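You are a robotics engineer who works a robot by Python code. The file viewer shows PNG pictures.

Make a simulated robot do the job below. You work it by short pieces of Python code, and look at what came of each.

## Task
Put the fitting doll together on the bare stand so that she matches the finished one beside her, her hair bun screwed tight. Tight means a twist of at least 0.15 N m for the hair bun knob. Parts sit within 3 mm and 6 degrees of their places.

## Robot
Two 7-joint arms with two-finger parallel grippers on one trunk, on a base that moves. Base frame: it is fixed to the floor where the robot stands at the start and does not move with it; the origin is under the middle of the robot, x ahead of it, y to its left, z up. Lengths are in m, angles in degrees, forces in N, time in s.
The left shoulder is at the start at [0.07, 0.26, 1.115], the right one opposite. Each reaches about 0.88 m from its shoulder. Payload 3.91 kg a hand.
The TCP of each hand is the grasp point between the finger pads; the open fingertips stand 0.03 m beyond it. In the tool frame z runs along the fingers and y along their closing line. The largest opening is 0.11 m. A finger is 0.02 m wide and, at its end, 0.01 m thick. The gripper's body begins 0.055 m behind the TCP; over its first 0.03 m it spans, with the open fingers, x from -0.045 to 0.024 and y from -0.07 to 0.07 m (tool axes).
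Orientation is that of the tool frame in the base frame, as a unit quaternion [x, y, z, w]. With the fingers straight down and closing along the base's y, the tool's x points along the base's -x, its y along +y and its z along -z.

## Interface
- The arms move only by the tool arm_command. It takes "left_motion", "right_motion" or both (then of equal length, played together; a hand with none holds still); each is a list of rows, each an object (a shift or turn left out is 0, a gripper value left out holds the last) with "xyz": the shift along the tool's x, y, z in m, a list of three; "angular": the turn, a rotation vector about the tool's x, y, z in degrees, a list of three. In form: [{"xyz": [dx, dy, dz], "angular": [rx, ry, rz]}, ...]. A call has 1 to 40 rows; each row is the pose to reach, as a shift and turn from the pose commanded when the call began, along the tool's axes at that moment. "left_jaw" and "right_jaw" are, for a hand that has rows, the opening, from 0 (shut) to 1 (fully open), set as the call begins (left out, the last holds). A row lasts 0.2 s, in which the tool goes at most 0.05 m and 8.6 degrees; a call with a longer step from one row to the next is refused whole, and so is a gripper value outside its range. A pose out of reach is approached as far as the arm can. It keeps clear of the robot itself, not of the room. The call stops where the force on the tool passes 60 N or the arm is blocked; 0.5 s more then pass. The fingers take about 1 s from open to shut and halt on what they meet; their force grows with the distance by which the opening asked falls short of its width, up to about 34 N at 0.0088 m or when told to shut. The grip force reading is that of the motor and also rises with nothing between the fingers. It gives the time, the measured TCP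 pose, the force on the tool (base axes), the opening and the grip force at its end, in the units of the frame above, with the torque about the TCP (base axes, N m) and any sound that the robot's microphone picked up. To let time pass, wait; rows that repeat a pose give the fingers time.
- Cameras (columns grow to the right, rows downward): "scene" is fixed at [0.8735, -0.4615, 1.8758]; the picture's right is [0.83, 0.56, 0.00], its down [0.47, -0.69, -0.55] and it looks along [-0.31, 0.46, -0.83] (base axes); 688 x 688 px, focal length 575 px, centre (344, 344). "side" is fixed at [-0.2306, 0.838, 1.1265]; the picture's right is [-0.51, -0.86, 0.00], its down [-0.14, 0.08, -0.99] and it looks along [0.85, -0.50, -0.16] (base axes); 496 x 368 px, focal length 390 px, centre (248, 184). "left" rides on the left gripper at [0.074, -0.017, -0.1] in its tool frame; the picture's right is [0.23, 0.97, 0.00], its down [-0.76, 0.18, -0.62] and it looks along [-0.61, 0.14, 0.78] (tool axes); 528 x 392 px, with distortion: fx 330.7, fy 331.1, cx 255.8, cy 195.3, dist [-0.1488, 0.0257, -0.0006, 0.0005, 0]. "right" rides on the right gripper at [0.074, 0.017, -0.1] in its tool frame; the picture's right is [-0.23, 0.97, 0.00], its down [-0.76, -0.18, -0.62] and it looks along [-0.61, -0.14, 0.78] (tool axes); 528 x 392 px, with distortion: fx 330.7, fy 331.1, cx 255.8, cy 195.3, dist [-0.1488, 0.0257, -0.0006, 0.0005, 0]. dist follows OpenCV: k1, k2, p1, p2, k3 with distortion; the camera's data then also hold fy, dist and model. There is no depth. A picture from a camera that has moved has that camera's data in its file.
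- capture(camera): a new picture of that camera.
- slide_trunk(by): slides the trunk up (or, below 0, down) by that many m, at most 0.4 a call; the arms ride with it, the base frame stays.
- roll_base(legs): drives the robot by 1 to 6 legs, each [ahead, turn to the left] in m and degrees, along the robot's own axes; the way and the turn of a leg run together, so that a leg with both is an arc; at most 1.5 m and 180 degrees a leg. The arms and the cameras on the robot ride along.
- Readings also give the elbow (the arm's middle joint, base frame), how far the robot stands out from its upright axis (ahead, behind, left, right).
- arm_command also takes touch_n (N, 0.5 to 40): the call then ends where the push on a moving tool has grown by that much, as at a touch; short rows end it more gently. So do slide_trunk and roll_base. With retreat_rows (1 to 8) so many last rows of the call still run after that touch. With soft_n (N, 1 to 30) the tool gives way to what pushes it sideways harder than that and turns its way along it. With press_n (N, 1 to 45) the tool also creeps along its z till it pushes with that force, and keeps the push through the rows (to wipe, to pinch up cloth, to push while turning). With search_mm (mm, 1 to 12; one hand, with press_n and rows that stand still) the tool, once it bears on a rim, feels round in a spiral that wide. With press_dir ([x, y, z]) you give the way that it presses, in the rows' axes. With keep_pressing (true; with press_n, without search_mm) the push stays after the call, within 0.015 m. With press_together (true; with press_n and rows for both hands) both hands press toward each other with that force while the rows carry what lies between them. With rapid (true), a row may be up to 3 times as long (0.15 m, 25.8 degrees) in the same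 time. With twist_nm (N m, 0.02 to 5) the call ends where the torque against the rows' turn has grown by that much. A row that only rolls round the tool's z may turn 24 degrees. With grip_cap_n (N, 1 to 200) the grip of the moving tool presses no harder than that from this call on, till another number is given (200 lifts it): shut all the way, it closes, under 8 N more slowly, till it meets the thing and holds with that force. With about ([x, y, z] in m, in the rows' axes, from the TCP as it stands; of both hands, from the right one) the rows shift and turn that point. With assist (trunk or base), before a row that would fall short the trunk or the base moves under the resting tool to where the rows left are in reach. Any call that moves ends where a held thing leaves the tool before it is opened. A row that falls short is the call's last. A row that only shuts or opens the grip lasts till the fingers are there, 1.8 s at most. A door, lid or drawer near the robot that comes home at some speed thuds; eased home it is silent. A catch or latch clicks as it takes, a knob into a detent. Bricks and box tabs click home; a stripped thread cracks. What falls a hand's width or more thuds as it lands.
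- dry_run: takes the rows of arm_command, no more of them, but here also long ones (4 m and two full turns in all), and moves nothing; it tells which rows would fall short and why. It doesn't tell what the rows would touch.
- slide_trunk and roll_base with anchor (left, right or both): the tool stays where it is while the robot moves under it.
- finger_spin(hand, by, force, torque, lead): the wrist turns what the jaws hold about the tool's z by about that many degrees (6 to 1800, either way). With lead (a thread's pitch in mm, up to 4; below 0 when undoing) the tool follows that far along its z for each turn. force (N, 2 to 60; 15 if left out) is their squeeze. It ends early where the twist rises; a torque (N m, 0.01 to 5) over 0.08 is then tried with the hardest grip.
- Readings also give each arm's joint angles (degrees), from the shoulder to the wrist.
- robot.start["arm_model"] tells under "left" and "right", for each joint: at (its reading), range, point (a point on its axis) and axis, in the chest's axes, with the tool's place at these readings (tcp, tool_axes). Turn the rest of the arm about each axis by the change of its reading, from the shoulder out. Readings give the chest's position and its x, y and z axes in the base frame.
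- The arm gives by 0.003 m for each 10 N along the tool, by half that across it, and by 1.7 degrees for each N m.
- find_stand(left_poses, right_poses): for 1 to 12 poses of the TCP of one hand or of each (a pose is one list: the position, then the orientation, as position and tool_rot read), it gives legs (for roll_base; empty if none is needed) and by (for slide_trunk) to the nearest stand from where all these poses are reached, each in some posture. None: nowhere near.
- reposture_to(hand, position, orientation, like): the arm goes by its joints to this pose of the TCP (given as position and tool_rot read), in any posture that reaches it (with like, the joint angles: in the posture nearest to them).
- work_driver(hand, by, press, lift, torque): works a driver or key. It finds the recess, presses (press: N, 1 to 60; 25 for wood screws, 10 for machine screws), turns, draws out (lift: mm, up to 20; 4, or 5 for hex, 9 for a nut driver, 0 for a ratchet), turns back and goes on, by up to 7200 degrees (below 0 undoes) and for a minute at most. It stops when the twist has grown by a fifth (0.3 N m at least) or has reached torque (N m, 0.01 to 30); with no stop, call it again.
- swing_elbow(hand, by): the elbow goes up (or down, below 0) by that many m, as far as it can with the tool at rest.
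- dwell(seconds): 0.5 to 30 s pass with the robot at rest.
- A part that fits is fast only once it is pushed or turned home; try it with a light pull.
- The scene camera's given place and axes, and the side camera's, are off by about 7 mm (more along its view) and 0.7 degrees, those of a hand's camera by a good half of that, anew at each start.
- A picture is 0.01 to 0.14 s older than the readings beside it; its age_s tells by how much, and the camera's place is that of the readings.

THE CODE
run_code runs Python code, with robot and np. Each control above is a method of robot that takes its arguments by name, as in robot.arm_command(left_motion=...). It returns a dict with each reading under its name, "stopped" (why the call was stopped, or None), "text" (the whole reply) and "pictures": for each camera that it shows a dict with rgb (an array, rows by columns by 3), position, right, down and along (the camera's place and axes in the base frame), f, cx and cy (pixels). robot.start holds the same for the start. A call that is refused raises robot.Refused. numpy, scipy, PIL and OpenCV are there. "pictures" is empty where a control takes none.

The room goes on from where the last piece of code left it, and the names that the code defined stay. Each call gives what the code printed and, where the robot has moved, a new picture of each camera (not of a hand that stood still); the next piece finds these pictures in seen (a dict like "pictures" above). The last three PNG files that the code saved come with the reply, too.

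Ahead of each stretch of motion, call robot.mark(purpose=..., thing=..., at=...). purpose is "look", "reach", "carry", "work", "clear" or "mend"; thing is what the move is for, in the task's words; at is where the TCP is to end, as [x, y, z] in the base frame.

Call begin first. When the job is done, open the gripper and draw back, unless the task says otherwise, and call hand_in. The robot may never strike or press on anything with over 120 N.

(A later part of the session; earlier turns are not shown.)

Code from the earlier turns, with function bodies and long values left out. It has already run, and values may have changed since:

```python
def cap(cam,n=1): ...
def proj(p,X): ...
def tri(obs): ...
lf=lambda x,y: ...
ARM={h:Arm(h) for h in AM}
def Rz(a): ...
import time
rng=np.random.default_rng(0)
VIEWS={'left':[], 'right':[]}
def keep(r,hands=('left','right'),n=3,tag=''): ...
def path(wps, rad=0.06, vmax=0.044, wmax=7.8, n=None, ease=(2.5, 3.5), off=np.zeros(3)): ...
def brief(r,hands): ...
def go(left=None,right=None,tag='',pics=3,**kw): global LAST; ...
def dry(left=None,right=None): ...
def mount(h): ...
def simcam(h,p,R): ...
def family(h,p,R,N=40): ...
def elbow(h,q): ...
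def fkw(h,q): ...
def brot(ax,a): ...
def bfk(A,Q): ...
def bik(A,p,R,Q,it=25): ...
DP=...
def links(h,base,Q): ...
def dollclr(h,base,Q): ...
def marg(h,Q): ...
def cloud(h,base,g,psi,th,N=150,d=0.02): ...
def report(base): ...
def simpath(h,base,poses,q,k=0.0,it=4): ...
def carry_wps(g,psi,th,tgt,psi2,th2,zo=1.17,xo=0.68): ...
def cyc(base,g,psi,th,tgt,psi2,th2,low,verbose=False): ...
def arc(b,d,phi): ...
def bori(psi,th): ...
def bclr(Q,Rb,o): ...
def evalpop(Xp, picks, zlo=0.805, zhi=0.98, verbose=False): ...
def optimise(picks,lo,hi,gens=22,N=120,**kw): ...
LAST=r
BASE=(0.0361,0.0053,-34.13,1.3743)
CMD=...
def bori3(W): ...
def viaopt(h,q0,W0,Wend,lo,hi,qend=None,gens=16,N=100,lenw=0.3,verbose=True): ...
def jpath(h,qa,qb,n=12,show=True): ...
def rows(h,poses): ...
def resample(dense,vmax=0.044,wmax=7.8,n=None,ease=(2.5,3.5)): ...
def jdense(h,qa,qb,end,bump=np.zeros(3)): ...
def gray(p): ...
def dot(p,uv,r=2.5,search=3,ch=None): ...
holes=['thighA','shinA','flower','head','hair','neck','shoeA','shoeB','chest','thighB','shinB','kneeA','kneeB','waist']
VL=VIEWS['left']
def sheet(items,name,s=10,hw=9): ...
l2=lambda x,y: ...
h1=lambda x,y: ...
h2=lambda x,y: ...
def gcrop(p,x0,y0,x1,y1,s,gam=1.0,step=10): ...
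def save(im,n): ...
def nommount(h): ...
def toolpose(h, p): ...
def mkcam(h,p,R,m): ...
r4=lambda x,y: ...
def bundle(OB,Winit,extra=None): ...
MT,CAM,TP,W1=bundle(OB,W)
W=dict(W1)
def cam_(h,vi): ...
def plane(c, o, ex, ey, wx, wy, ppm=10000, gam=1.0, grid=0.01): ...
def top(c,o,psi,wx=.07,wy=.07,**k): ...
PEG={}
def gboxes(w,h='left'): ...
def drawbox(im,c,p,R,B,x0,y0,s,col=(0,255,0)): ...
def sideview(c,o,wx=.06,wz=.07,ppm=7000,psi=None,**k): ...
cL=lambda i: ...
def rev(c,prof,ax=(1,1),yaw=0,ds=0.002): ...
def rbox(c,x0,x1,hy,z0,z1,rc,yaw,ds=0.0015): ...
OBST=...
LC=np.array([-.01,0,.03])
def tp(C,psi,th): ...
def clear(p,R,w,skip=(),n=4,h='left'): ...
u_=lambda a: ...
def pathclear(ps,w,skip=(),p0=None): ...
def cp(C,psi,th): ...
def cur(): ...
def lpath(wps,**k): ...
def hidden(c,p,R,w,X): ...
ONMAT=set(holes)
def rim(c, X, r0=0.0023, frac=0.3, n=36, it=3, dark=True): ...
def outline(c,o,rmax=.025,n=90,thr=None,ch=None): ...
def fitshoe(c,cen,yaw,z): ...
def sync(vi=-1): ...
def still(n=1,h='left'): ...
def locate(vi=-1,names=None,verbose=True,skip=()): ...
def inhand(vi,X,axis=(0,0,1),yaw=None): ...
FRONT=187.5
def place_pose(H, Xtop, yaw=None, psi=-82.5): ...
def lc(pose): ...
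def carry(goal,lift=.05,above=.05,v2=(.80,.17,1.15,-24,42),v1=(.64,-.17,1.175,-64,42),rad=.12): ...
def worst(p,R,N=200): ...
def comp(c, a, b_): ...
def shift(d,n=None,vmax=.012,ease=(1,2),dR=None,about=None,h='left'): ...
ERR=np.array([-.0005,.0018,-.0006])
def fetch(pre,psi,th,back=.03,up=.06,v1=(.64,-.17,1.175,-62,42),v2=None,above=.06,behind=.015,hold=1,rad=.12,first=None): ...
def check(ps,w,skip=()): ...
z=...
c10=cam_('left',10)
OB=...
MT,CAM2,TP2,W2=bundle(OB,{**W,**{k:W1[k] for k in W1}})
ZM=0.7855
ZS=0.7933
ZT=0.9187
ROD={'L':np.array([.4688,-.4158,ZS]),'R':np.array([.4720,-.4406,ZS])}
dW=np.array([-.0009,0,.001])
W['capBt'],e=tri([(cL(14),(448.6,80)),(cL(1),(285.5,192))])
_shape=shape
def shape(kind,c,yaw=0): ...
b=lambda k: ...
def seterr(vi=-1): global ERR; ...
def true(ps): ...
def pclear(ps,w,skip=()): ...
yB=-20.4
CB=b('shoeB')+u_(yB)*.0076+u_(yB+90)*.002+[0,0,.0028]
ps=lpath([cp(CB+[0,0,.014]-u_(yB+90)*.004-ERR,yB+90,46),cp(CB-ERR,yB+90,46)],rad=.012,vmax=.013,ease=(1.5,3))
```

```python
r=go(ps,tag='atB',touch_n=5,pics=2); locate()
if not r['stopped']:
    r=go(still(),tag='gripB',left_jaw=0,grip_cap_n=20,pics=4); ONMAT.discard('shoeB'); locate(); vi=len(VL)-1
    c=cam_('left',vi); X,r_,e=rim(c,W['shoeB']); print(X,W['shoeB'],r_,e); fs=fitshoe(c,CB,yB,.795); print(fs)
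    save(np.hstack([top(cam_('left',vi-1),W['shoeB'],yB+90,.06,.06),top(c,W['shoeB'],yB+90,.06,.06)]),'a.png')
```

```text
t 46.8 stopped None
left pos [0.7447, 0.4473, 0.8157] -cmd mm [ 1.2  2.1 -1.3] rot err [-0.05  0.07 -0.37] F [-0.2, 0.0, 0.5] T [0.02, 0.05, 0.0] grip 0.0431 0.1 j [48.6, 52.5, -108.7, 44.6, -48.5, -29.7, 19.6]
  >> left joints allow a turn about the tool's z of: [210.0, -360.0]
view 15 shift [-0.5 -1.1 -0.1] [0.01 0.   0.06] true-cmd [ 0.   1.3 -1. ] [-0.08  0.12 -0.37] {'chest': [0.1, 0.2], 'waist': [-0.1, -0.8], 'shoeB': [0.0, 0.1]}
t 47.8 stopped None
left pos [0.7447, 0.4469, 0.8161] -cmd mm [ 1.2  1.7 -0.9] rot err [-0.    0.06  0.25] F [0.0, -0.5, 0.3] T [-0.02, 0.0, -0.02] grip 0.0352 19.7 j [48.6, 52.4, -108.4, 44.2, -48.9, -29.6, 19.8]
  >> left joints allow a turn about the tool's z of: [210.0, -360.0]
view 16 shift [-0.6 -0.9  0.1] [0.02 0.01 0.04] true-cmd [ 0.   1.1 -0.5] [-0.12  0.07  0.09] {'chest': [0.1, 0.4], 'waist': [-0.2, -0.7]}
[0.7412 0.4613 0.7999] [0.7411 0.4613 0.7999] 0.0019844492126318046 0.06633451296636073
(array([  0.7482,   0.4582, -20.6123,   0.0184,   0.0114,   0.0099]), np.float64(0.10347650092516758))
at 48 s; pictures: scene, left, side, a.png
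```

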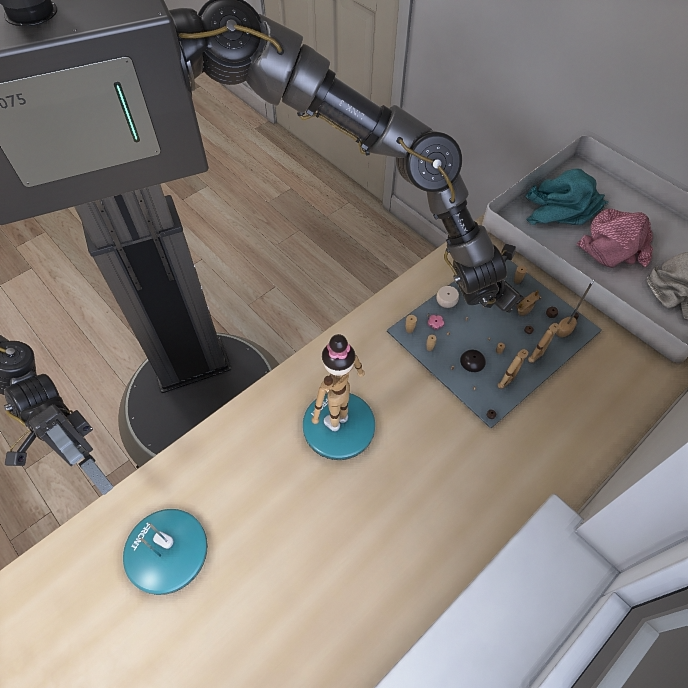

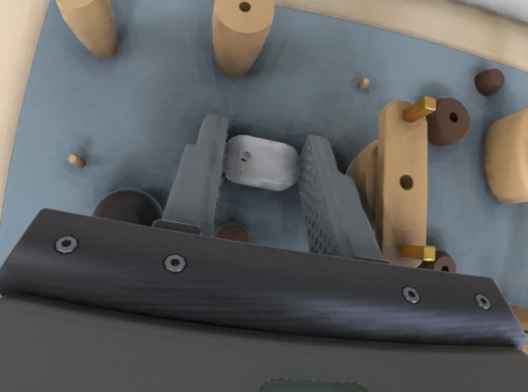

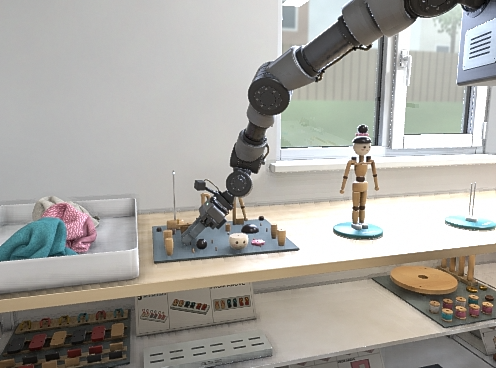

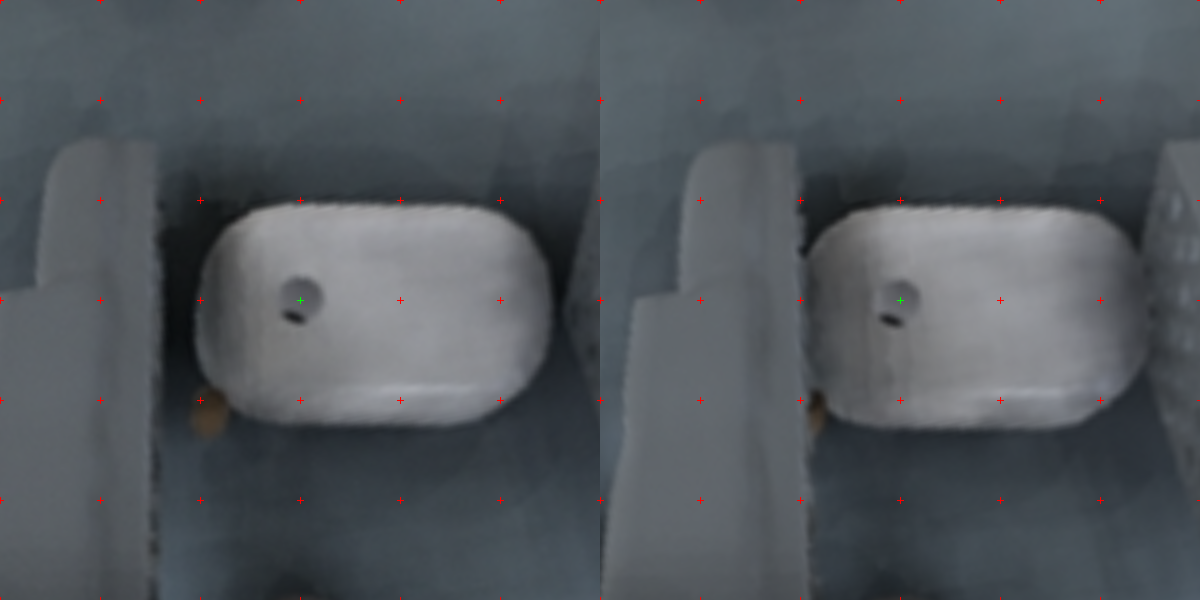

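```python
H=inhand(16,W['shoeB']+[0,-.0001,0],yaw=-20.5); H['len']=.0145; del OBST['shoeB']; seterr()
ERRS=np.array([-.0010,.0012,.0006])
def goal_over(H,rod,zt,gap=.005,yaw=None,psi=-82.5):
    p,R=place_pose(H,[rod[0],rod[1],zt+H['len']+gap],yaw,psi); return p-ERRS,R
goal=goal_over(H,ROD['R'],ZT,.005,FRONT); seat=place_pose(H,ROD['R']+[0,0,H['len']],FRONT)
print('seat',clear(*seat,.0352),clear(*seat,.043))
ps=carry(goal,lift=.07,above=.04,v2=(.80,.17,1.15,-6,44),v1=(.64,-.17,1.175,-62,45))
if check(ps,.0352):
    robot.mark(purpose='carry',thing='second shoe',at=seat[0].tolist())
    r=go(ps,tag='overR',pics=4); keep(r,['right'],3,'overR')
    c=cam_('left',len(VL)-1); p,R=toolpose('left',VL[-1]); Xh=p+R@H['top']; tL=np.array([*ROD['L'][:2],ZT]); print('hole',Xh,'axis',R@H['axis'])
    save(np.hstack([top(c,tL,-82.5,.012,.012,ppm=35000,grid=.002),top(c,Xh,-82.5,.012,.012,ppm=35000,grid=.002)]),'a.png'); save(gcrop(VIEWS['right'][-1],280,0,380,90,10,.9),'b.png')
```

```text
seat [(4.8, 'S_shoeL', 5), (8.0, 'rodL', 3), (8.2, 'rodR', 2)] [(7.0, 'S_shoeL', 5), (9.1, 'rodL', 0), (12.1, 'rodR', 2)]
33 rows; margin 15.0 err 0.0 doll 0.063 end [  67.    2. -103.   71.  -21.  -27.  -89.] [((9.3, 6), 'chest'), ((9.6, 2), 'pB'), ((11.9, 2), 'rodR'), ((21.2, 3), 'bun')]
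every row is in reach
t 54.7 stopped None
left pos [0.4651, -0.4275, 0.9546] -cmd mm [1.2 2.3 0.4] rot err [ 0.3 -0.1  0.3] F [-0.2, -0.3, 0.1] T [-0.04, -0.01, 0.02] grip 0.0352 19.7 j [67.7, 2.2, -103.4, 72.0, -21.4, -27.0, -87.7]
  >> left joints allow a turn about the tool's z of: [120.0, -180.0]
hole [ 0.4745 -0.4386  0.938 ] axis [-0.0005 -0.0057  1.    ]
at 55 s; pictures: scene, left, side, a.png, b.png
```

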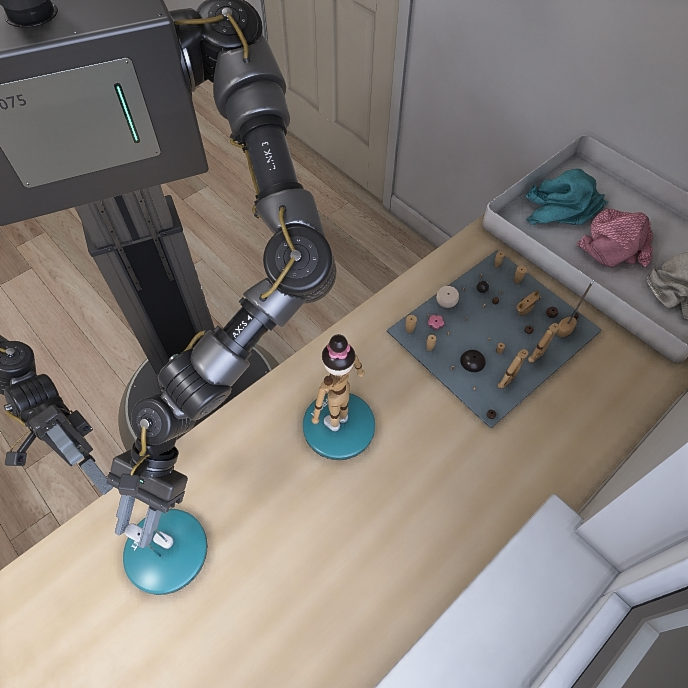

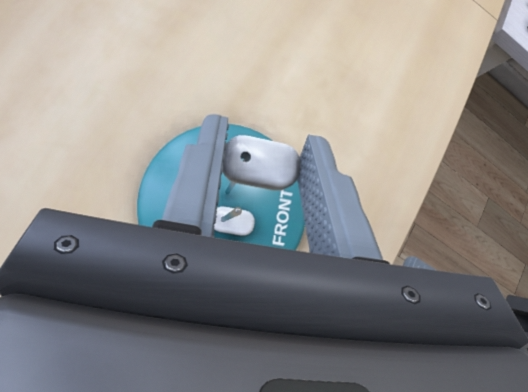

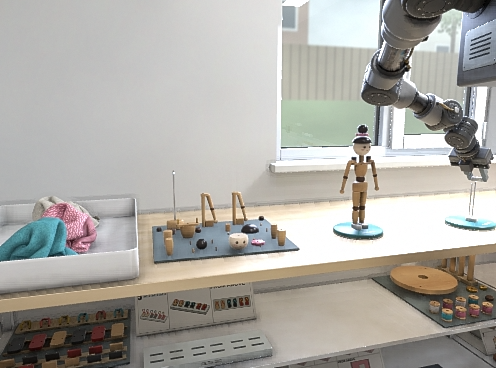

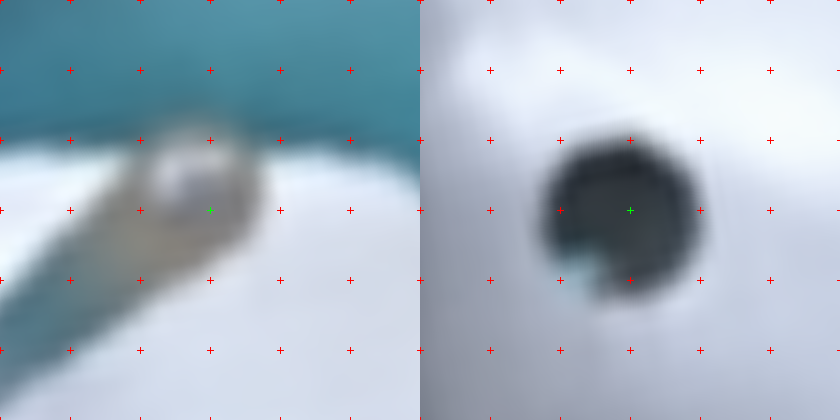

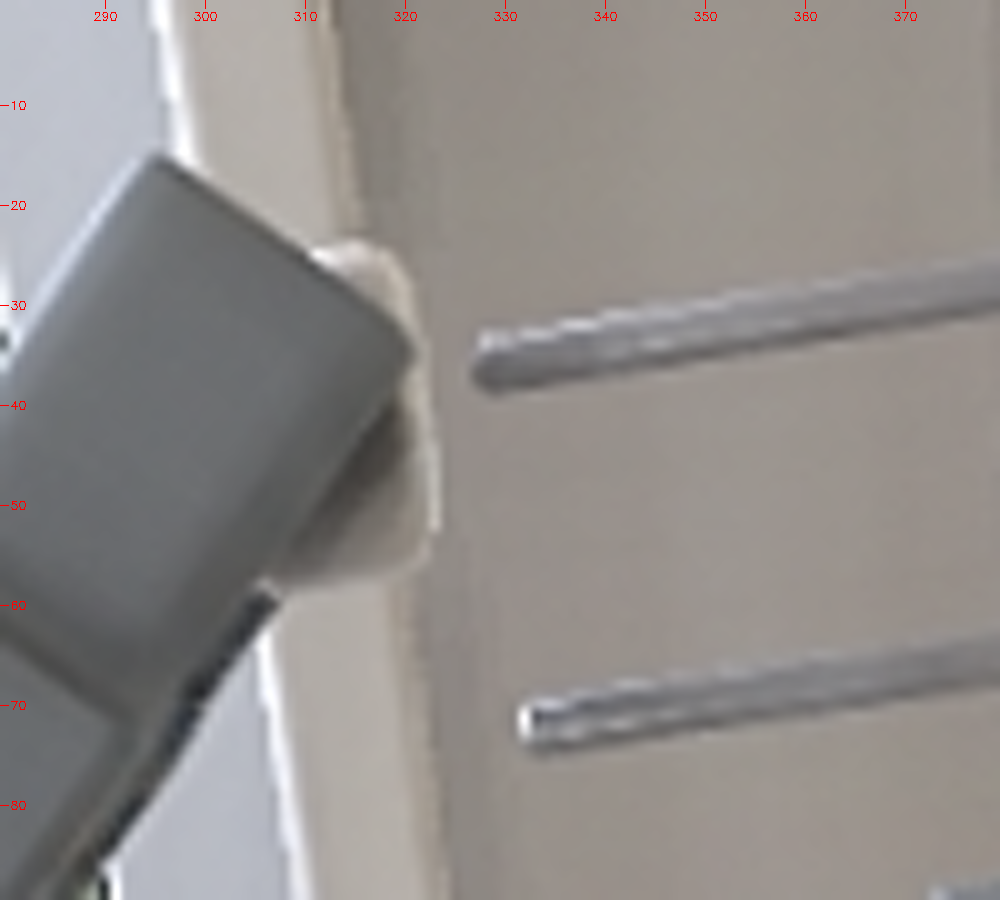

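```python
def insert(d,drop,touch=6,tag='ins',pre=.0015,**k):
    d=np.array([d[0],d[1],0]); p,R=CMD['left']; ps=[]
    n=max(1,int(np.ceil(np.linalg.norm(d)/.003)))
    for i in range(1,n+1): ps.append((p+d*i/n-[0,0,pre*i/n],R))
    z=pre
    for s in [.002,.003,.004]+[.005]*40:
        if drop-z<.007: s=min(s,.003)
        z=min(drop,z+s); ps.append((p+d-[0,0,z],R))
        if z>=drop: break
    r=go(ps,tag=tag,touch_n=touch,pics=3,**k); keep(r,['right'],2,tag)
    pt,Rt=toolpose('left',VL[-1]); X=pt+Rt@H['top']; print('top',X,'bottom z',(X[2]-H['len']).round(4),'axis',Rt@H['axis'])
    if H['fwd'] is not None: f=Rt@H['fwd']; print('yaw',np.degrees(np.arctan2(f[1],f[0]))%360)
    if r['stopped']: CMD['left']=(np.array([p[0]+d[0],p[1]+d[1],pt[2]]),R)
    return r
r=insert([-.0022,-.0029],.938-.0145-ZS+.003)
save(gcrop(VIEWS['right'][-1],428,0,528,90,8,.9),'b.png')
```

```text
t 56.4 stopped stopped in row 6 (left hand): the force on the tool changed by as much as was asked; the commanded pose now lies on the row's line, as far along as the tool got
left pos [0.4627, -0.4309, 0.9495] -cmd mm [0. 0. 0.] rot err [-0.2  -0.2   0.15] F [1.1, -0.5, 0.2] T [-0.01, 0.01, 0.01] grip 0.0352 20.2 j [67.1, 1.3, -103.7, 70.6, -20.4, -26.8, -88.3]
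  >> left joints allow a turn about the tool's z of: [120.0, -180.0] | stopped in row 6 (left hand): the force on the tool changed by as much as was asked; the commanded pose now lies on the row's line, as far along as the tool got
top [ 0.4718 -0.4429  0.934 ] bottom z 0.9195 axis [-0.0045  0.0007  1.    ]
yaw 187.73379367466865
at 56 s; pictures: scene, left, side, b.png
```

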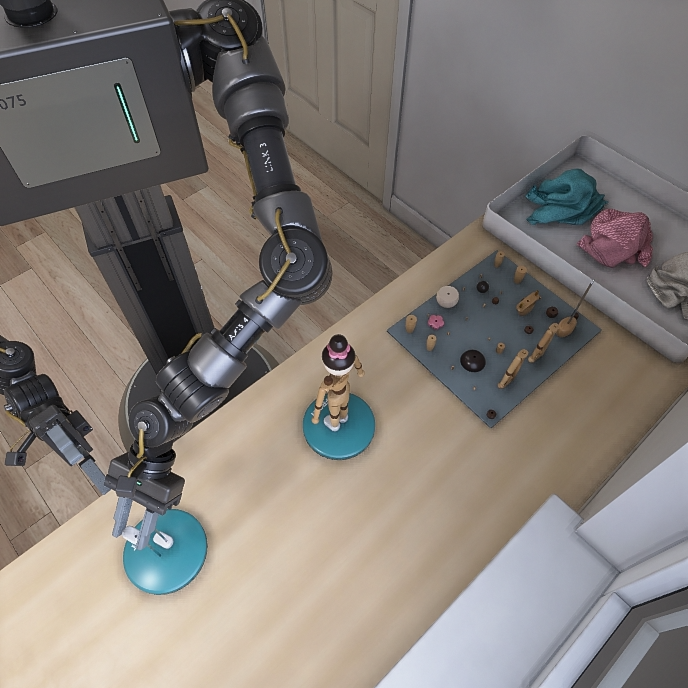

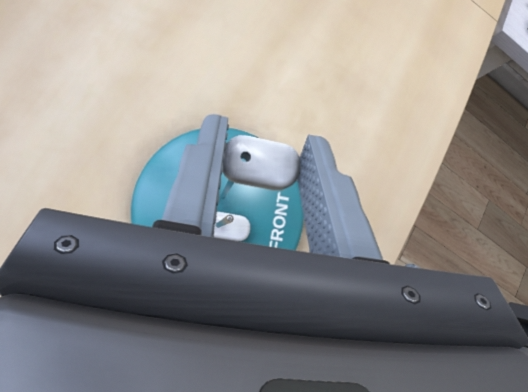

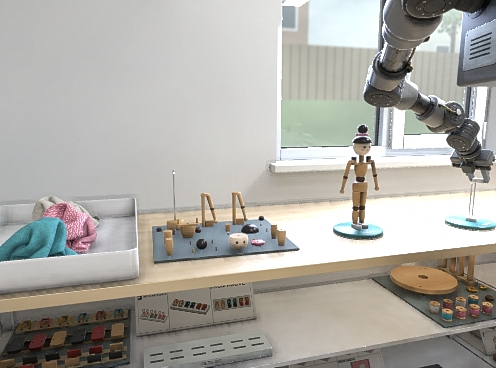

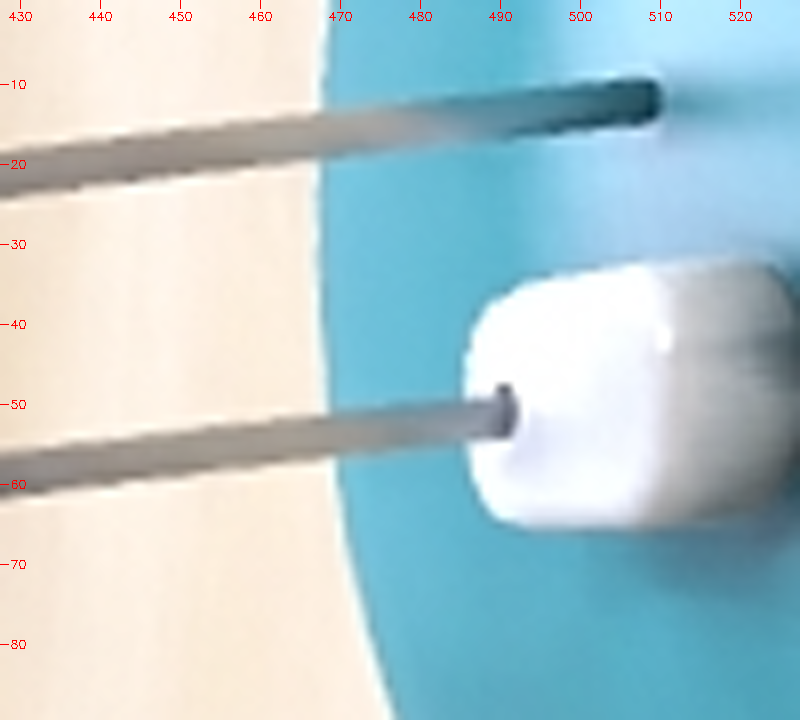

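```python
def look_align(other=None,zt=None,rbox_=(280,0,380,90)):
    c=cam_('left',len(VL)-1); p,R=toolpose('left',VL[-1]); Xh=p+R@H['top']; print('hole',Xh,'axis',R@H['axis'])
    ims=[top(c,Xh,-82.5,.012,.012,ppm=35000,grid=.002)]
    if other is not None: ims=[top(c,[other[0],other[1],zt],-82.5,.012,.012,ppm=35000,grid=.002)]+ims
    save(np.hstack(ims),'a.png'); save(gcrop(VIEWS['right'][-1],*rbox_,10,.9),'b.png')
look_align(ROD['L'],ZT)
```

```text
hole [ 0.4718 -0.4429  0.934 ] axis [-0.0045  0.0007  1.    ]
at 56 s; pictures: a.png, b.png
```

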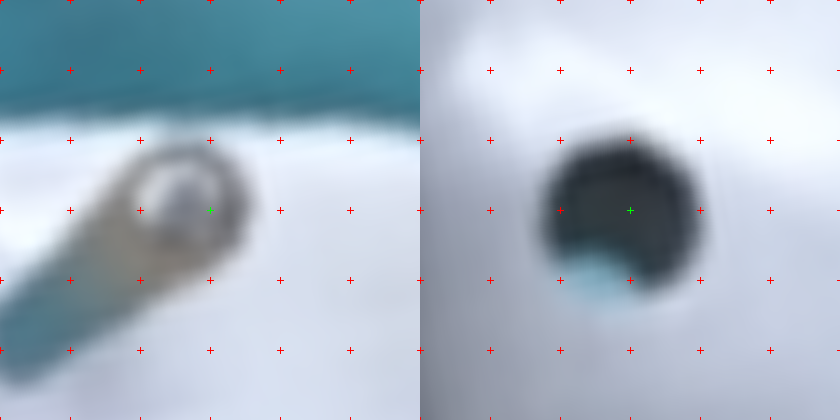

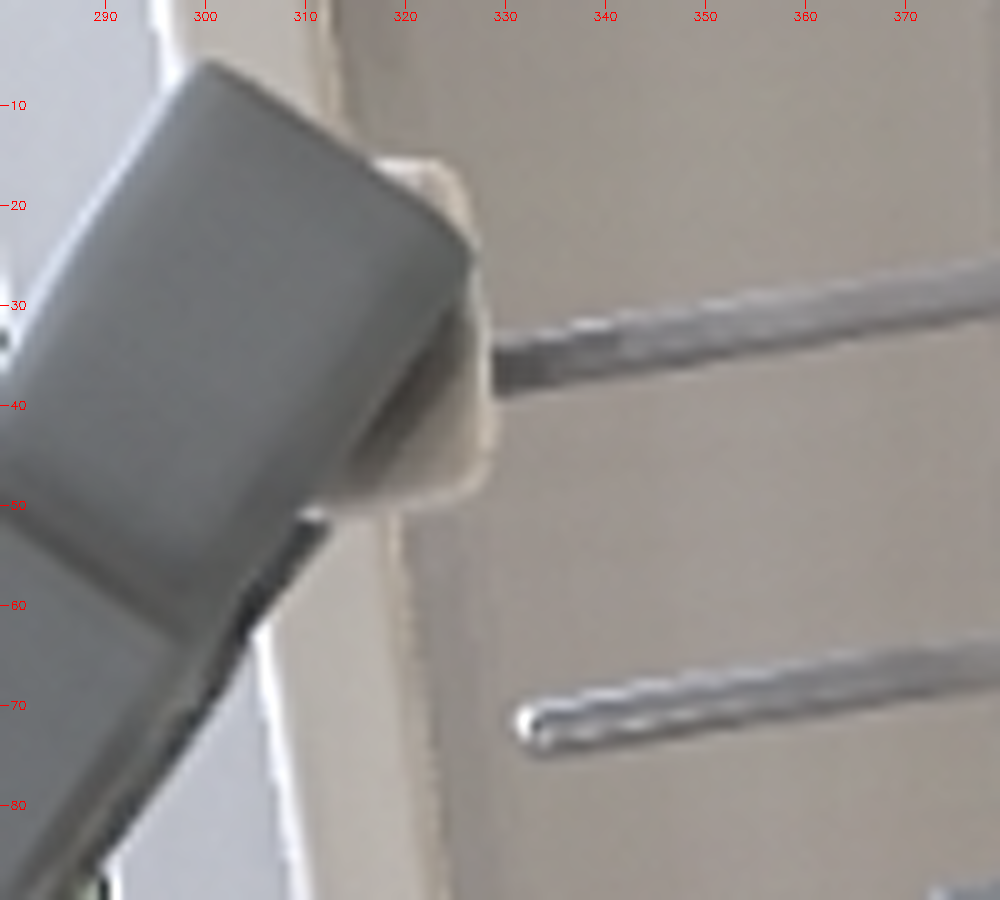

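```python
def slide_in(d,press=3,n=4,extra=2,tag='slide',**k):
    p,R=CMD['left']; d=np.array([d[0],d[1],0]); ps=[(p+d*min(1,(i+1)/n),R) for i in range(n+extra)]
    r=go(ps,tag=tag,press_n=press,press_dir=[float(x) for x in R.T@np.array([0,0,-1.])],pics=3,**k); keep(r,['right'],2,tag)
    pt,Rt=toolpose('left',VL[-1]); X=pt+Rt@H['top']; print('top',X,'bottom z',(X[2]-H['len']).round(4))
    CMD['left']=(np.array([p[0]+d[0],p[1]+d[1],pt[2]]),R); return r
H['top']=H['top']+CMD['left'][1].T@np.array([.00025,.00018,0])
r=slide_in([.00075,.0022]); look_align(ROD['L'],ZT)
```

```text
t 57.7 stopped None
left pos [0.4626, -0.4302, 0.9472] -cmd mm [ 0.2  0.3 -3.3] rot err [-0.28 -0.21  0.32] F [-0.1, -2.3, 0.9] T [-0.08, -0.03, -0.03] grip 0.0352 19.7 j [66.7, 1.7, -104.0, 70.8, -19.4, -26.7, -88.8]
  >> left joints allow a turn about the tool's z of: [120.0, -180.0]
top [ 0.4725 -0.4405  0.93  ] bottom z 0.9155
hole [ 0.4725 -0.4405  0.93  ] axis [-0.0033  0.0024  1.    ]
at 58 s; pictures: scene, left, side, a.png, b.png
```

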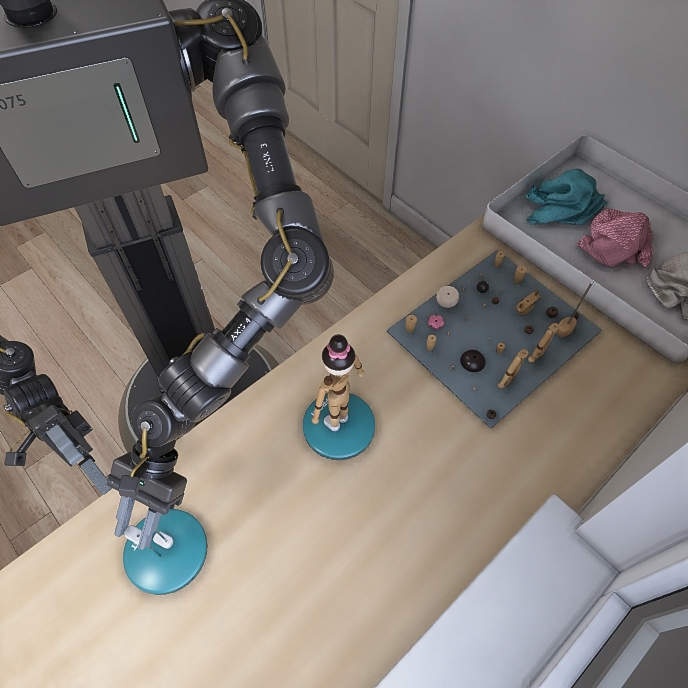

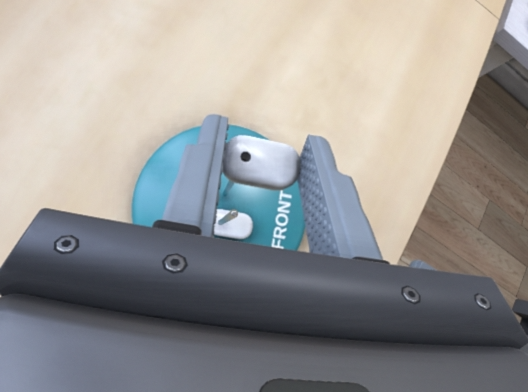

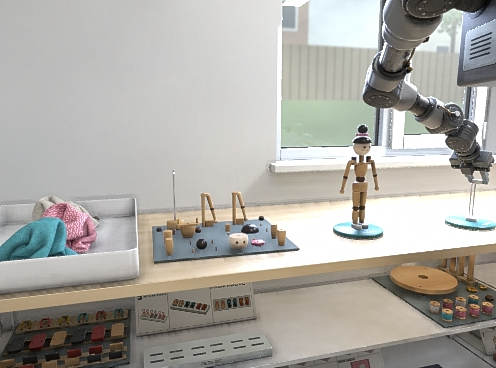

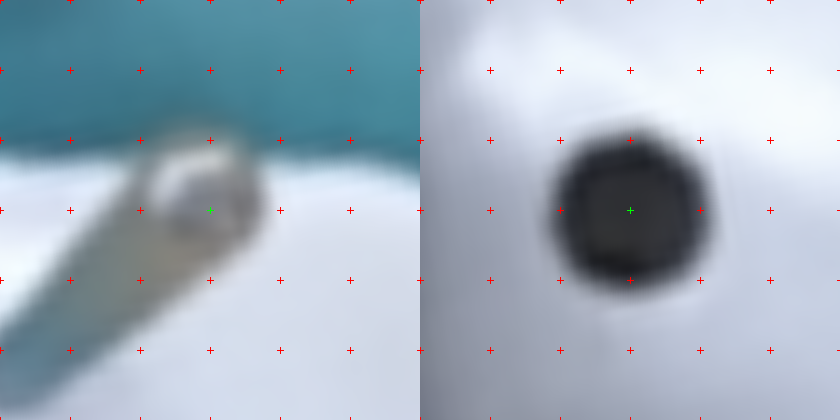

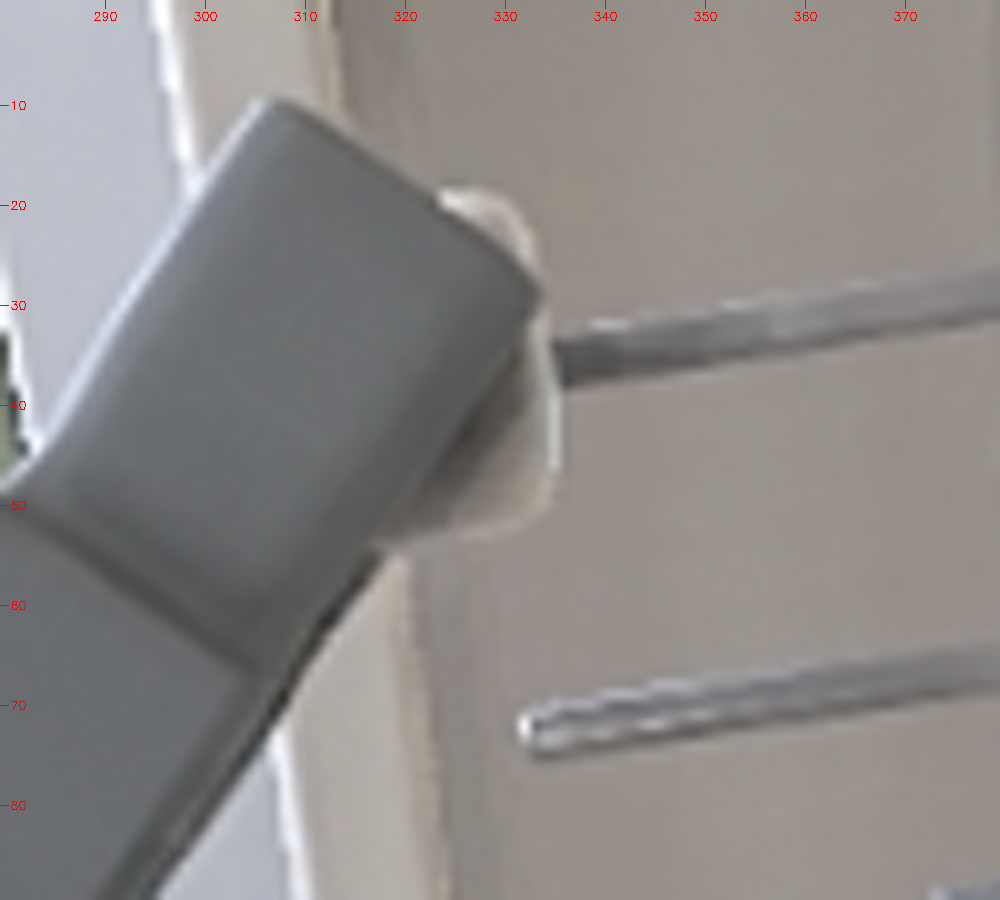

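```python
r=insert([0,-.0005],.9155-ZS+.002)
save(gcrop(VIEWS['right'][-1],428,0,528,90,8,.9),'b.png')
```

```text
t 64.0 stopped stopped in row 28 (left hand): the force on the tool changed by as much as was asked; the commanded pose now lies on the row's line, as far along as the tool got
left pos [0.4629, -0.4295, 0.8238] -cmd mm [0. 0. 0.] rot err [-0.28 -0.13  0.11] F [0.7, -0.3, 1.4] T [-0.02, 0.02, -0.01] grip 0.0352 19.4 j [54.1, -7.6, -110.5, 41.7, -6.4, -11.7, -97.4]
  >> left joints allow a turn about the tool's z of: [110.0, -150.0] | stopped in row 28 (left hand): the force on the tool changed by as much as was asked; the commanded pose now lies on the row's line, as far along as the tool got
top [ 0.4724 -0.4415  0.807 ] bottom z 0.7925 axis [-0.0039  0.0068  1.    ]
yaw 187.54800989330585
at 64 s; pictures: scene, left, side, b.png
```

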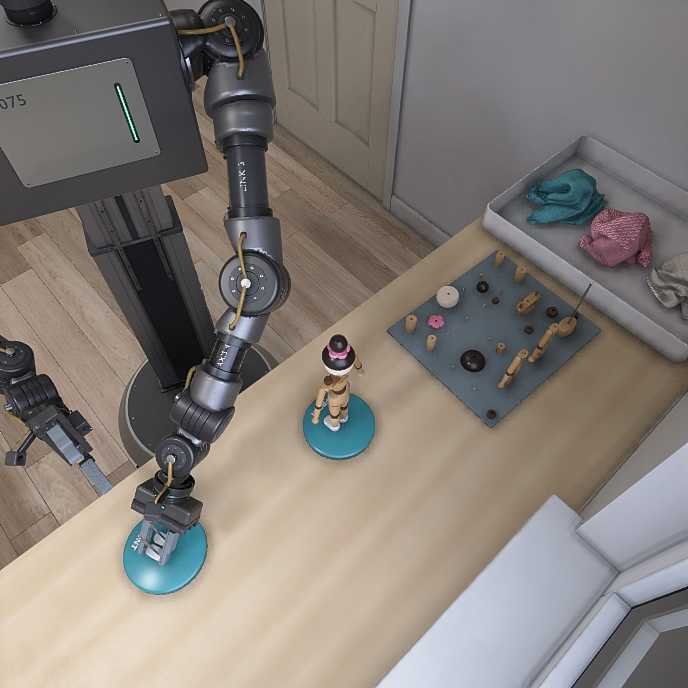

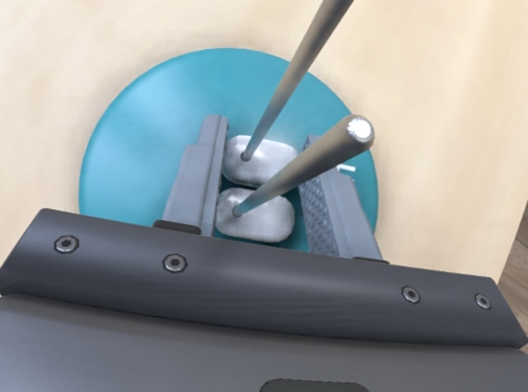

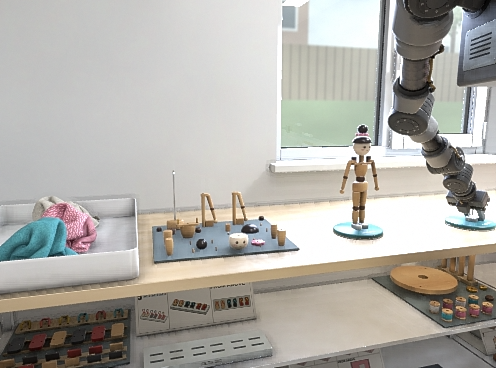

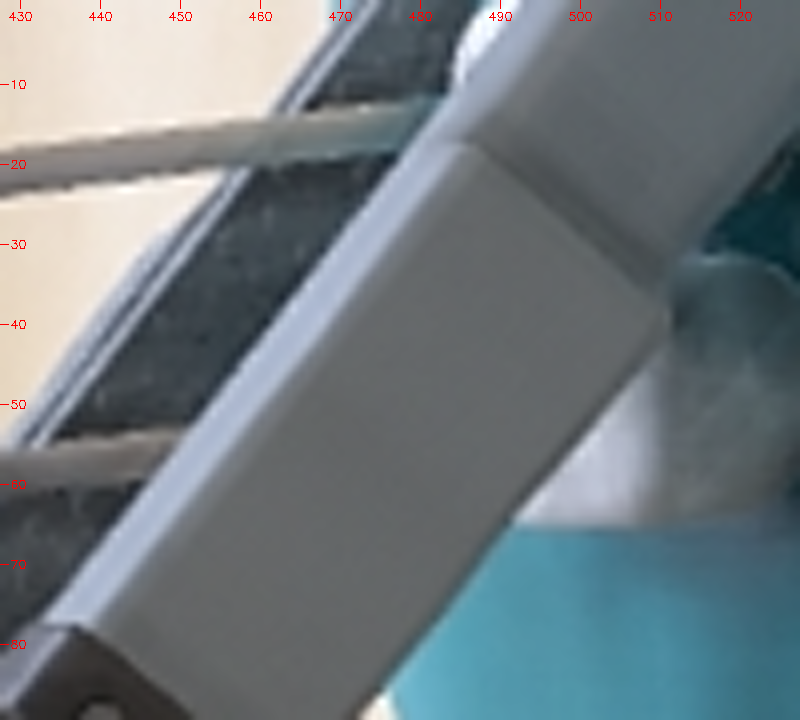

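```python
OBST['S_shoeR']=shape('shoe',ROD['R'],FRONT); ERRS=np.array([.0002,.0023,0.])
def survey(k,hc,w,th=46,psis=range(-40,80,10),fw=0.):
    for psi in psis:
        C=b(k)+[0,0,hc]+u_(psi)*fw; Q=cloud('left',BASE,tp(C,psi,th)[0],psi,th,40,d=0)
        print(psi,clear(*tp(C,psi,th),w,skip=(k,),n=2),'margin',marg('left',Q).max().round() if len(Q) else None)
survey('shinA',.014,.03); survey('shinB',.014,.03)
sc1=cap('scene',4); save(gcrop(sc1,430,260,560,360,8,.8),'a.png')
```

```text
-40 [(11.0, 'thighA', 6), (34.8, 'head', 0)] margin 56.0
-30 [(13.6, 'thighA', 6), (33.0, 'flower', 3)] margin 52.0
-20 [(15.6, 'thighA', 1), (32.1, 'flower', 3)] margin 50.0
-10 [(15.5, 'thighA', 3), (31.9, 'flower', 2)] margin 48.0
0 [(13.0, 'thighA', 3), (31.1, 'flower', 2)] margin 47.0
10 [(10.2, 'thighA', 3), (30.4, 'flower', 2)] margin 46.0
20 [(7.6, 'thighA', 3), (30.1, 'flower', 2)] margin 46.0
30 [(8.3, 'thighA', 3), (30.8, 'flower', 2)] margin 38.0
40 [(12.3, 'thighA', 3), (31.6, 'flower', 2)] margin 31.0
50 [(17.5, 'thighA', 3), (32.6, 'flower', 2)] margin 23.0
60 [(21.1, 'thighA', 3), (33.9, 'flower', 2)] margin 18.0
70 [(23.4, 'thighA', 3), (35.9, 'flower', 2)] margin 13.0
-40 [(-5.8, 'tray', 0), (34.8, 'p6', 5)] margin None
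-30 [(1.4, 'tray', 0), (34.9, 'p6', 5)] margin 35.0
-20 [(14.2, 'tray', 0), (35.0, 'p6', 5)] margin 42.0
-10 [(26.1, 'tray', 0), (34.9, 'p6', 5)] margin 47.0
0 [(34.5, 'p6', 6), (37.0, 'tray', 0)] margin 50.0
10 [(32.0, 'p6', 6), (33.6, 'thighB', 5)] margin 53.0
20 [(29.8, 'thighB', 5), (31.4, 'p6', 6)] margin 57.0
30 [(27.2, 'thighB', 5), (32.8, 'p6', 6)] margin 64.0
40 [(25.7, 'thighB', 5), (35.5, 'p6', 6)] margin 69.0
50 [(25.8, 'thighB', 5), (37.1, 'bun', 0)] margin 68.0
60 [(27.4, 'thighB', 5), (37.1, 'bun', 0)] margin 57.0
70 [(25.2, 'thighB', 6), (29.7, 'bun', 1)] margin 51.0
at 64 s; pictures: a.png
```

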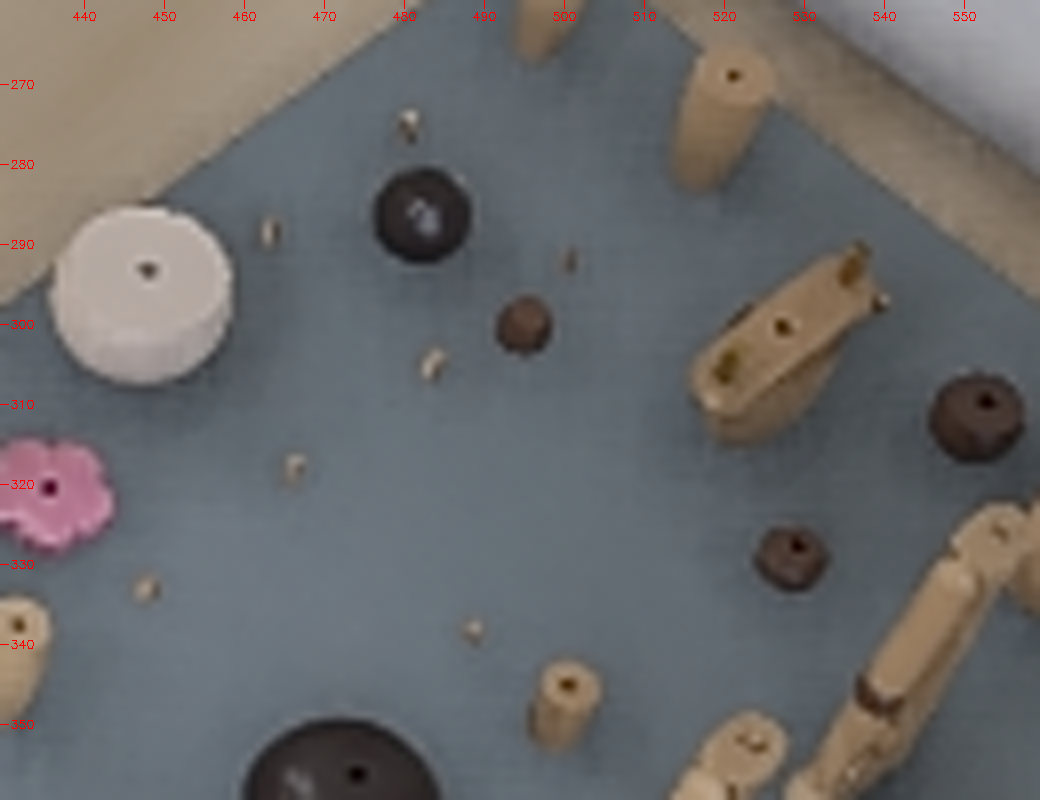

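```python
HS=np.array([[0,0,.02,.028],[0,0,-.025,.032],[-.008,.03,-.078,.045],[-.008,-.03,-.078,.045],[.078,-.02,-.11,.026]])
DP[:,:2]+=[.004,0]
def getpt(R):
    th=np.degrees(np.arccos(np.clip(-R[2,2],-1,1))); psi=np.degrees(np.arctan2(R[0,1],-R[1,1])); return psi,th
def arcplan(Wa,Wb,q0,hang=0.,gens=12,N=70,mreq=12,psiwrap=0):
    # Wa, Wb: (x,y,z,psi,th) of the low corner where the free arc begins and ends; two via points between them
    A=ARM['left'];Rb=Rz(BASE[2]);o=np.array([BASE[0],BASE[1],BASE[3]]); Wa=np.array(Wa,float);Wb=np.array(Wb,float)
    ya,yb=(-.15,.07) if Wa[1]<Wb[1] else (.07,-.15)
    def mk(y):
        u=(y-Wa[1])/(Wb[1]-Wa[1]); m=Wa+(Wb-Wa)*u; return np.array([.68,y,1.16,m[3],m[4]])
    mu=np.r_[mk(ya),mk(yb)]; C=np.diag(np.tile([.05,.04,.03,14,6],2)**2); bb=(1e9,None)
    tt=np.linspace(0,1,19)[1:]
    for g in range(gens):
        X=rng.multivariate_normal(mu,C,N); X[0]=mu; n=N; V1,V2=X[:,:5],X[:,5:]; M=(V1+V2)/2; Q=np.tile(q0,(n,1)); pen=np.zeros(n); L=np.zeros(n); prev=np.tile(Wa,(n,1))
        for t in tt:   # the polyline with its two corners rounded
            if t<=.5:
                s=t*2; a=(Wa+V1)/2; Wt=Wa+(a-Wa)*s/.4 if s<.4 else ((1-(k:=(s-.4)/.6))**2*a+2*k*(1-k)*V1+k*k*M)
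            else:
                s=2-t*2; a=(Wb+V2)/2; Wt=Wb+(a-Wb)*s/.4 if s<.4 else ((1-(k:=(s-.4)/.6))**2*a+2*k*(1-k)*V2+k*k*M)
            R=bori(Wt[:,3],Wt[:,4]); p=Wt[:,:3]-R@LC; Q,e=bik(A,(p-o)@Rb,Rb.T@R,Q,3)
            hs=p[:,None]+np.einsum('nij,kj->nki',R,HS[:,:3]); hr=HS[:,3]
            if hang: hs=np.concatenate([hs,(Wt[:,:3]-[0,0,hang-.02])[:,None]],1); hr=np.r_[hr,.03]
            dh=(np.linalg.norm(hs[:,:,None]-DP[None,None,8:,:3],axis=3)-hr[None,:,None]-DP[None,None,8:,3]).min((1,2))
            pen+=np.maximum(0,mreq-marg('left',Q))*.02+e*20+np.maximum(0,.04-dh)*20+np.maximum(0,.06-dollclr('left',BASE,Q))*10
            d=Wt-prev; L+=np.hypot(np.linalg.norm(d[:,:3],axis=1),.0035*np.hypot(d[:,3],d[:,4]*1.5)); prev=Wt
        f=L+pen; i=np.argsort(f)[:N//6]
        if f[i[0]]<bb[0]: bb=(f[i[0]],X[i[0]],pen[i[0]])
        d=X[i]-mu; C=.5*C+.5*d.T@d/len(i); mu=X[i].mean(0)
    print('arc',bb[1].round(2),'cost',round(bb[0],2),'pen',round(bb[2],3)); return bb[1][:5],bb[1][5:]
def qnow(): return np.radians(LAST['left_joint angles'])
def route(first,last,hang=0.,r0=.04,r1=.04,psia=None,psib=None,tail=None,**k):
    # first, last: lists of (low corner, R) before and after the free arc
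    a,b_=first[-1],last[0]; qa=simpath('left',BASE,lpath(first),qnow())[0][-1]
    pa,pb=list(getpt(a[1])),list(getpt(b_[1]))
    if psia is not None: pa[0]=psia
    if psib is not None: pb[0]=psib
    v1,v2=arcplan([*a[0],*pa],[*b_[0],*pb],qa,hang,**k)
    w=first+[cp(v1[:3],*v1[3:]),cp(v2[:3],*v2[3:])]+last
    return lpath(w,rad=[.02]*(len(first)-1)+[r0,.3,.3,r1]+[.015]*(len(last)-2),ease=(3,4.5))
def fetch(C,psi,th,up=.10,back=.035,dz=.035,bk=.012,above=.05,**k):
    c0=cur(); bkd=-u_(getpt(c0[1])[0]); pre=np.array(C)+[0,0,dz]-u_(psi)*bk-ERRM
    return route([(c0[0]+bkd*back+[0,0,up],c0[1])],[cp(pre+[0,0,above]-u_(psi)*bk*above/dz*.7,psi,th),cp(pre,psi,th)],r0=up*.5,r1=above*.8,**k)
ERRM=np.array([.0002,.0015,-.0007])
G=dict(k='shinA',C=b('shinA')+[0,0,.014],psi=-16,th=46,w=.031)
t0=time.time(); ps=fetch(G['C'],G['psi'],G['th'],up=.12,back=.045); print(time.time()-t0); check(ps,.043)
```

```text
arc [  0.67  -0.12   1.19 -60.08  21.42   0.7    0.11   0.98 -41.44  45.27] cost 0.92 pen 0.005
1.5982649326324463
27 rows; margin 11.0 err 0.0 doll 0.039 end [  36.   71. -114.  104.   40.  -42.  -90.] [((3.0, 2), 'S_shoeR'), ((10.8, 0), 'rodL'), ((11.3, 2), 'rodR'), ((12.1, 2), 'S_shoeL')]
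every row is in reach
at 64 s; pictures: scene, side
```

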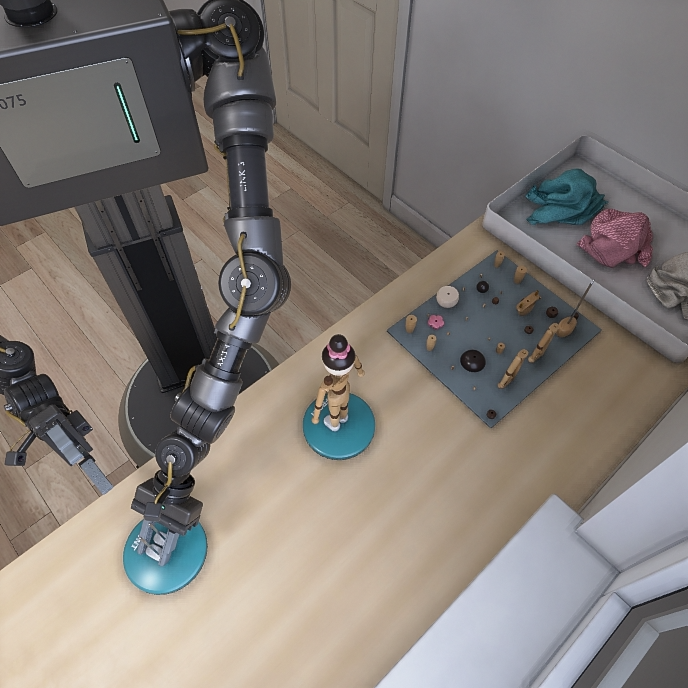

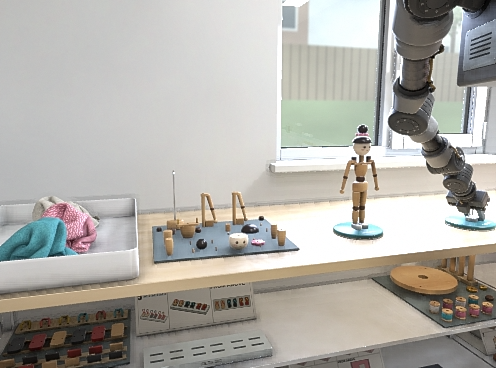

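```python
def arcplan(Wa,Wb,q0,hang=0.,gens=12,N=70,mreq=12):
    A=ARM['left'];Rb=Rz(BASE[2]);o=np.array([BASE[0],BASE[1],BASE[3]]); Wa=np.array(Wa,float);Wb=np.array(Wb,float)
    ya,yb=(-.16,.08) if Wa[1]<Wb[1] else (.08,-.16)
    def mk(y):
        u=(y-Wa[1])/(Wb[1]-Wa[1]); m=Wa+(Wb-Wa)*u; return np.array([.64 if y<0 else .75,y,1.17+hang*.7,m[3],m[4]])
    mu=np.r_[mk(ya),mk(yb)]; sg=np.tile([.04,.03,.025,12,3],2); C=np.diag(sg**2); bb=(1e9,None); lo=mu-2.2*sg; hi=mu+2.2*sg
    tt=np.linspace(0,1,25)[1:]
    for g in range(gens):
        X=np.clip(rng.multivariate_normal(mu,C,N),lo,hi); X[0]=mu; n=N; V1,V2=X[:,:5],X[:,5:]; M=(V1+V2)/2; Q=np.tile(q0,(n,1)); pen=np.zeros(n); L=np.zeros(n); prev=np.tile(Wa,(n,1))
        for t in tt:
            E_,V,s=(Wa,V1,t*2) if t<=.5 else (Wb,V2,2-t*2); a=(E_+V)/2; k=(s-.4)/.6
            Wt=E_+(a-E_)*s/.4 if s<.4 else (1-k)**2*a+2*k*(1-k)*V+k*k*M
            R=bori(Wt[:,3],Wt[:,4]); p=Wt[:,:3]-R@LC; Q,e=bik(A,(p-o)@Rb,Rb.T@R,Q,3)
            hs=p[:,None]+np.einsum('nij,kj->nki',R,HS[:,:3]); hr=HS[:,3]
            if hang: hs=np.concatenate([hs,(Wt[:,:3]-[0,0,hang-.02])[:,None]],1); hr=np.r_[hr,.03]
            dh=(np.linalg.norm(hs[:,:,None]-DP[None,None,8:,:3],axis=3)-hr[None,:,None]-DP[None,None,8:,3]).min((1,2))
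            pen+=np.maximum(0,mreq-marg('left',Q))*.02+e*20+np.maximum(0,.05-dh)*20+np.maximum(0,.075-dollclr('left',BASE,Q))*10
            d=Wt-prev; L+=np.hypot(np.linalg.norm(d[:,:3],axis=1),.0035*np.hypot(d[:,3],d[:,4]*2)); prev=Wt
        f=L+pen; i=np.argsort(f)[:N//6]
        if f[i[0]]<bb[0]: bb=(f[i[0]],X[i[0]],pen[i[0]])
        d=X[i]-mu; C=.5*C+.5*d.T@d/len(i); mu=X[i].mean(0)
    print('arc',bb[1].round(2),'cost',round(bb[0],2),'pen',round(bb[2],3)); return bb[1][:5],bb[1][5:]
def check(ps,w,skip=(),minclear=2.0,mindoll=.045):
    Q,E=simpath('left',BASE,ps,qnow()); pc=pclear(ps,w,skip); dd=min(min([d for d,k,_ in clear(p,R,w,n=50) if k=='doll']+[999]) for p,R in ps); dl=dollclr('left',BASE,Q).min()
    t=robot.dry_run(left_motion=rows('left',ps))['text'] if len(ps)<=40 else 'too long'
    print(len(ps),'rows; margin',marg('left',Q).min().round(),'err',E.max().round(4),'doll: arm',dl.round(3),'hand',dd,'end',np.degrees(Q[-1]).round(),pc,t)
    return 'every row' in t and dl>mindoll and dd>35 and (not pc or pc[0][0][0]>minclear)
def release(thing,w):
    robot.mark(purpose='clear',thing=thing,at=[float(x) for x in CMD['left'][0]]); return go(still(),tag='open',left_jaw=w/.11,pics=1)
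def reach(G,thing,w,**k):
    ps=fetch(G['C'],G['psi'],G['th'],**k)
    if not check(ps,w): print('NOT RUN'); return False
    robot.mark(purpose='reach',thing=thing,at=[float(x) for x in tp(G['C'],G['psi'],G['th'])[0]])
    r=go(ps,tag='pre'+G['k'],pics=3); locate(); seterr(); keep(r,['right'],3,'away'); return not r['stopped']
release('second shoe',.043); ERR=ERRS.copy()
ok=reach(G,'first shin',.043,up=.12,back=.045)
save(gcrop(VIEWS['right'][-1],428,0,528,90,8,.9),'b.png')
```

```text
t 64.6 stopped None
left pos [0.464, -0.4277, 0.8248] -cmd mm [1.6 3.3 1.3] rot err [-0.03 -0.01  0.16] F [0.3, -0.3, 1.8] T [-0.06, -0.04, 0.07] grip 0.0434 0.1 j [54.3, -7.4, -110.4, 42.2, -7.1, -11.8, -97.2]
  >> left joints allow a turn about the tool's z of: [110.0, -150.0]
arc [  0.55  -0.22   1.22 -62.88  39.32   0.72   0.02   1.12 -50.78  39.88] cost 1.17 pen 0.201
29 rows; margin 12.0 err 0.0 doll: arm 0.039 hand 48.1 end [  36.   71. -113.  104.   39.  -42.  -91.] [((2.6, 5), 'S_shoeR'), ((10.7, 5), 'S_shoeL'), ((11.6, 3), 'rodL'), ((11.8, 2), 'rodR')] every row is in reach
NOT RUN
at 65 s; pictures: scene, left, side, b.png
```

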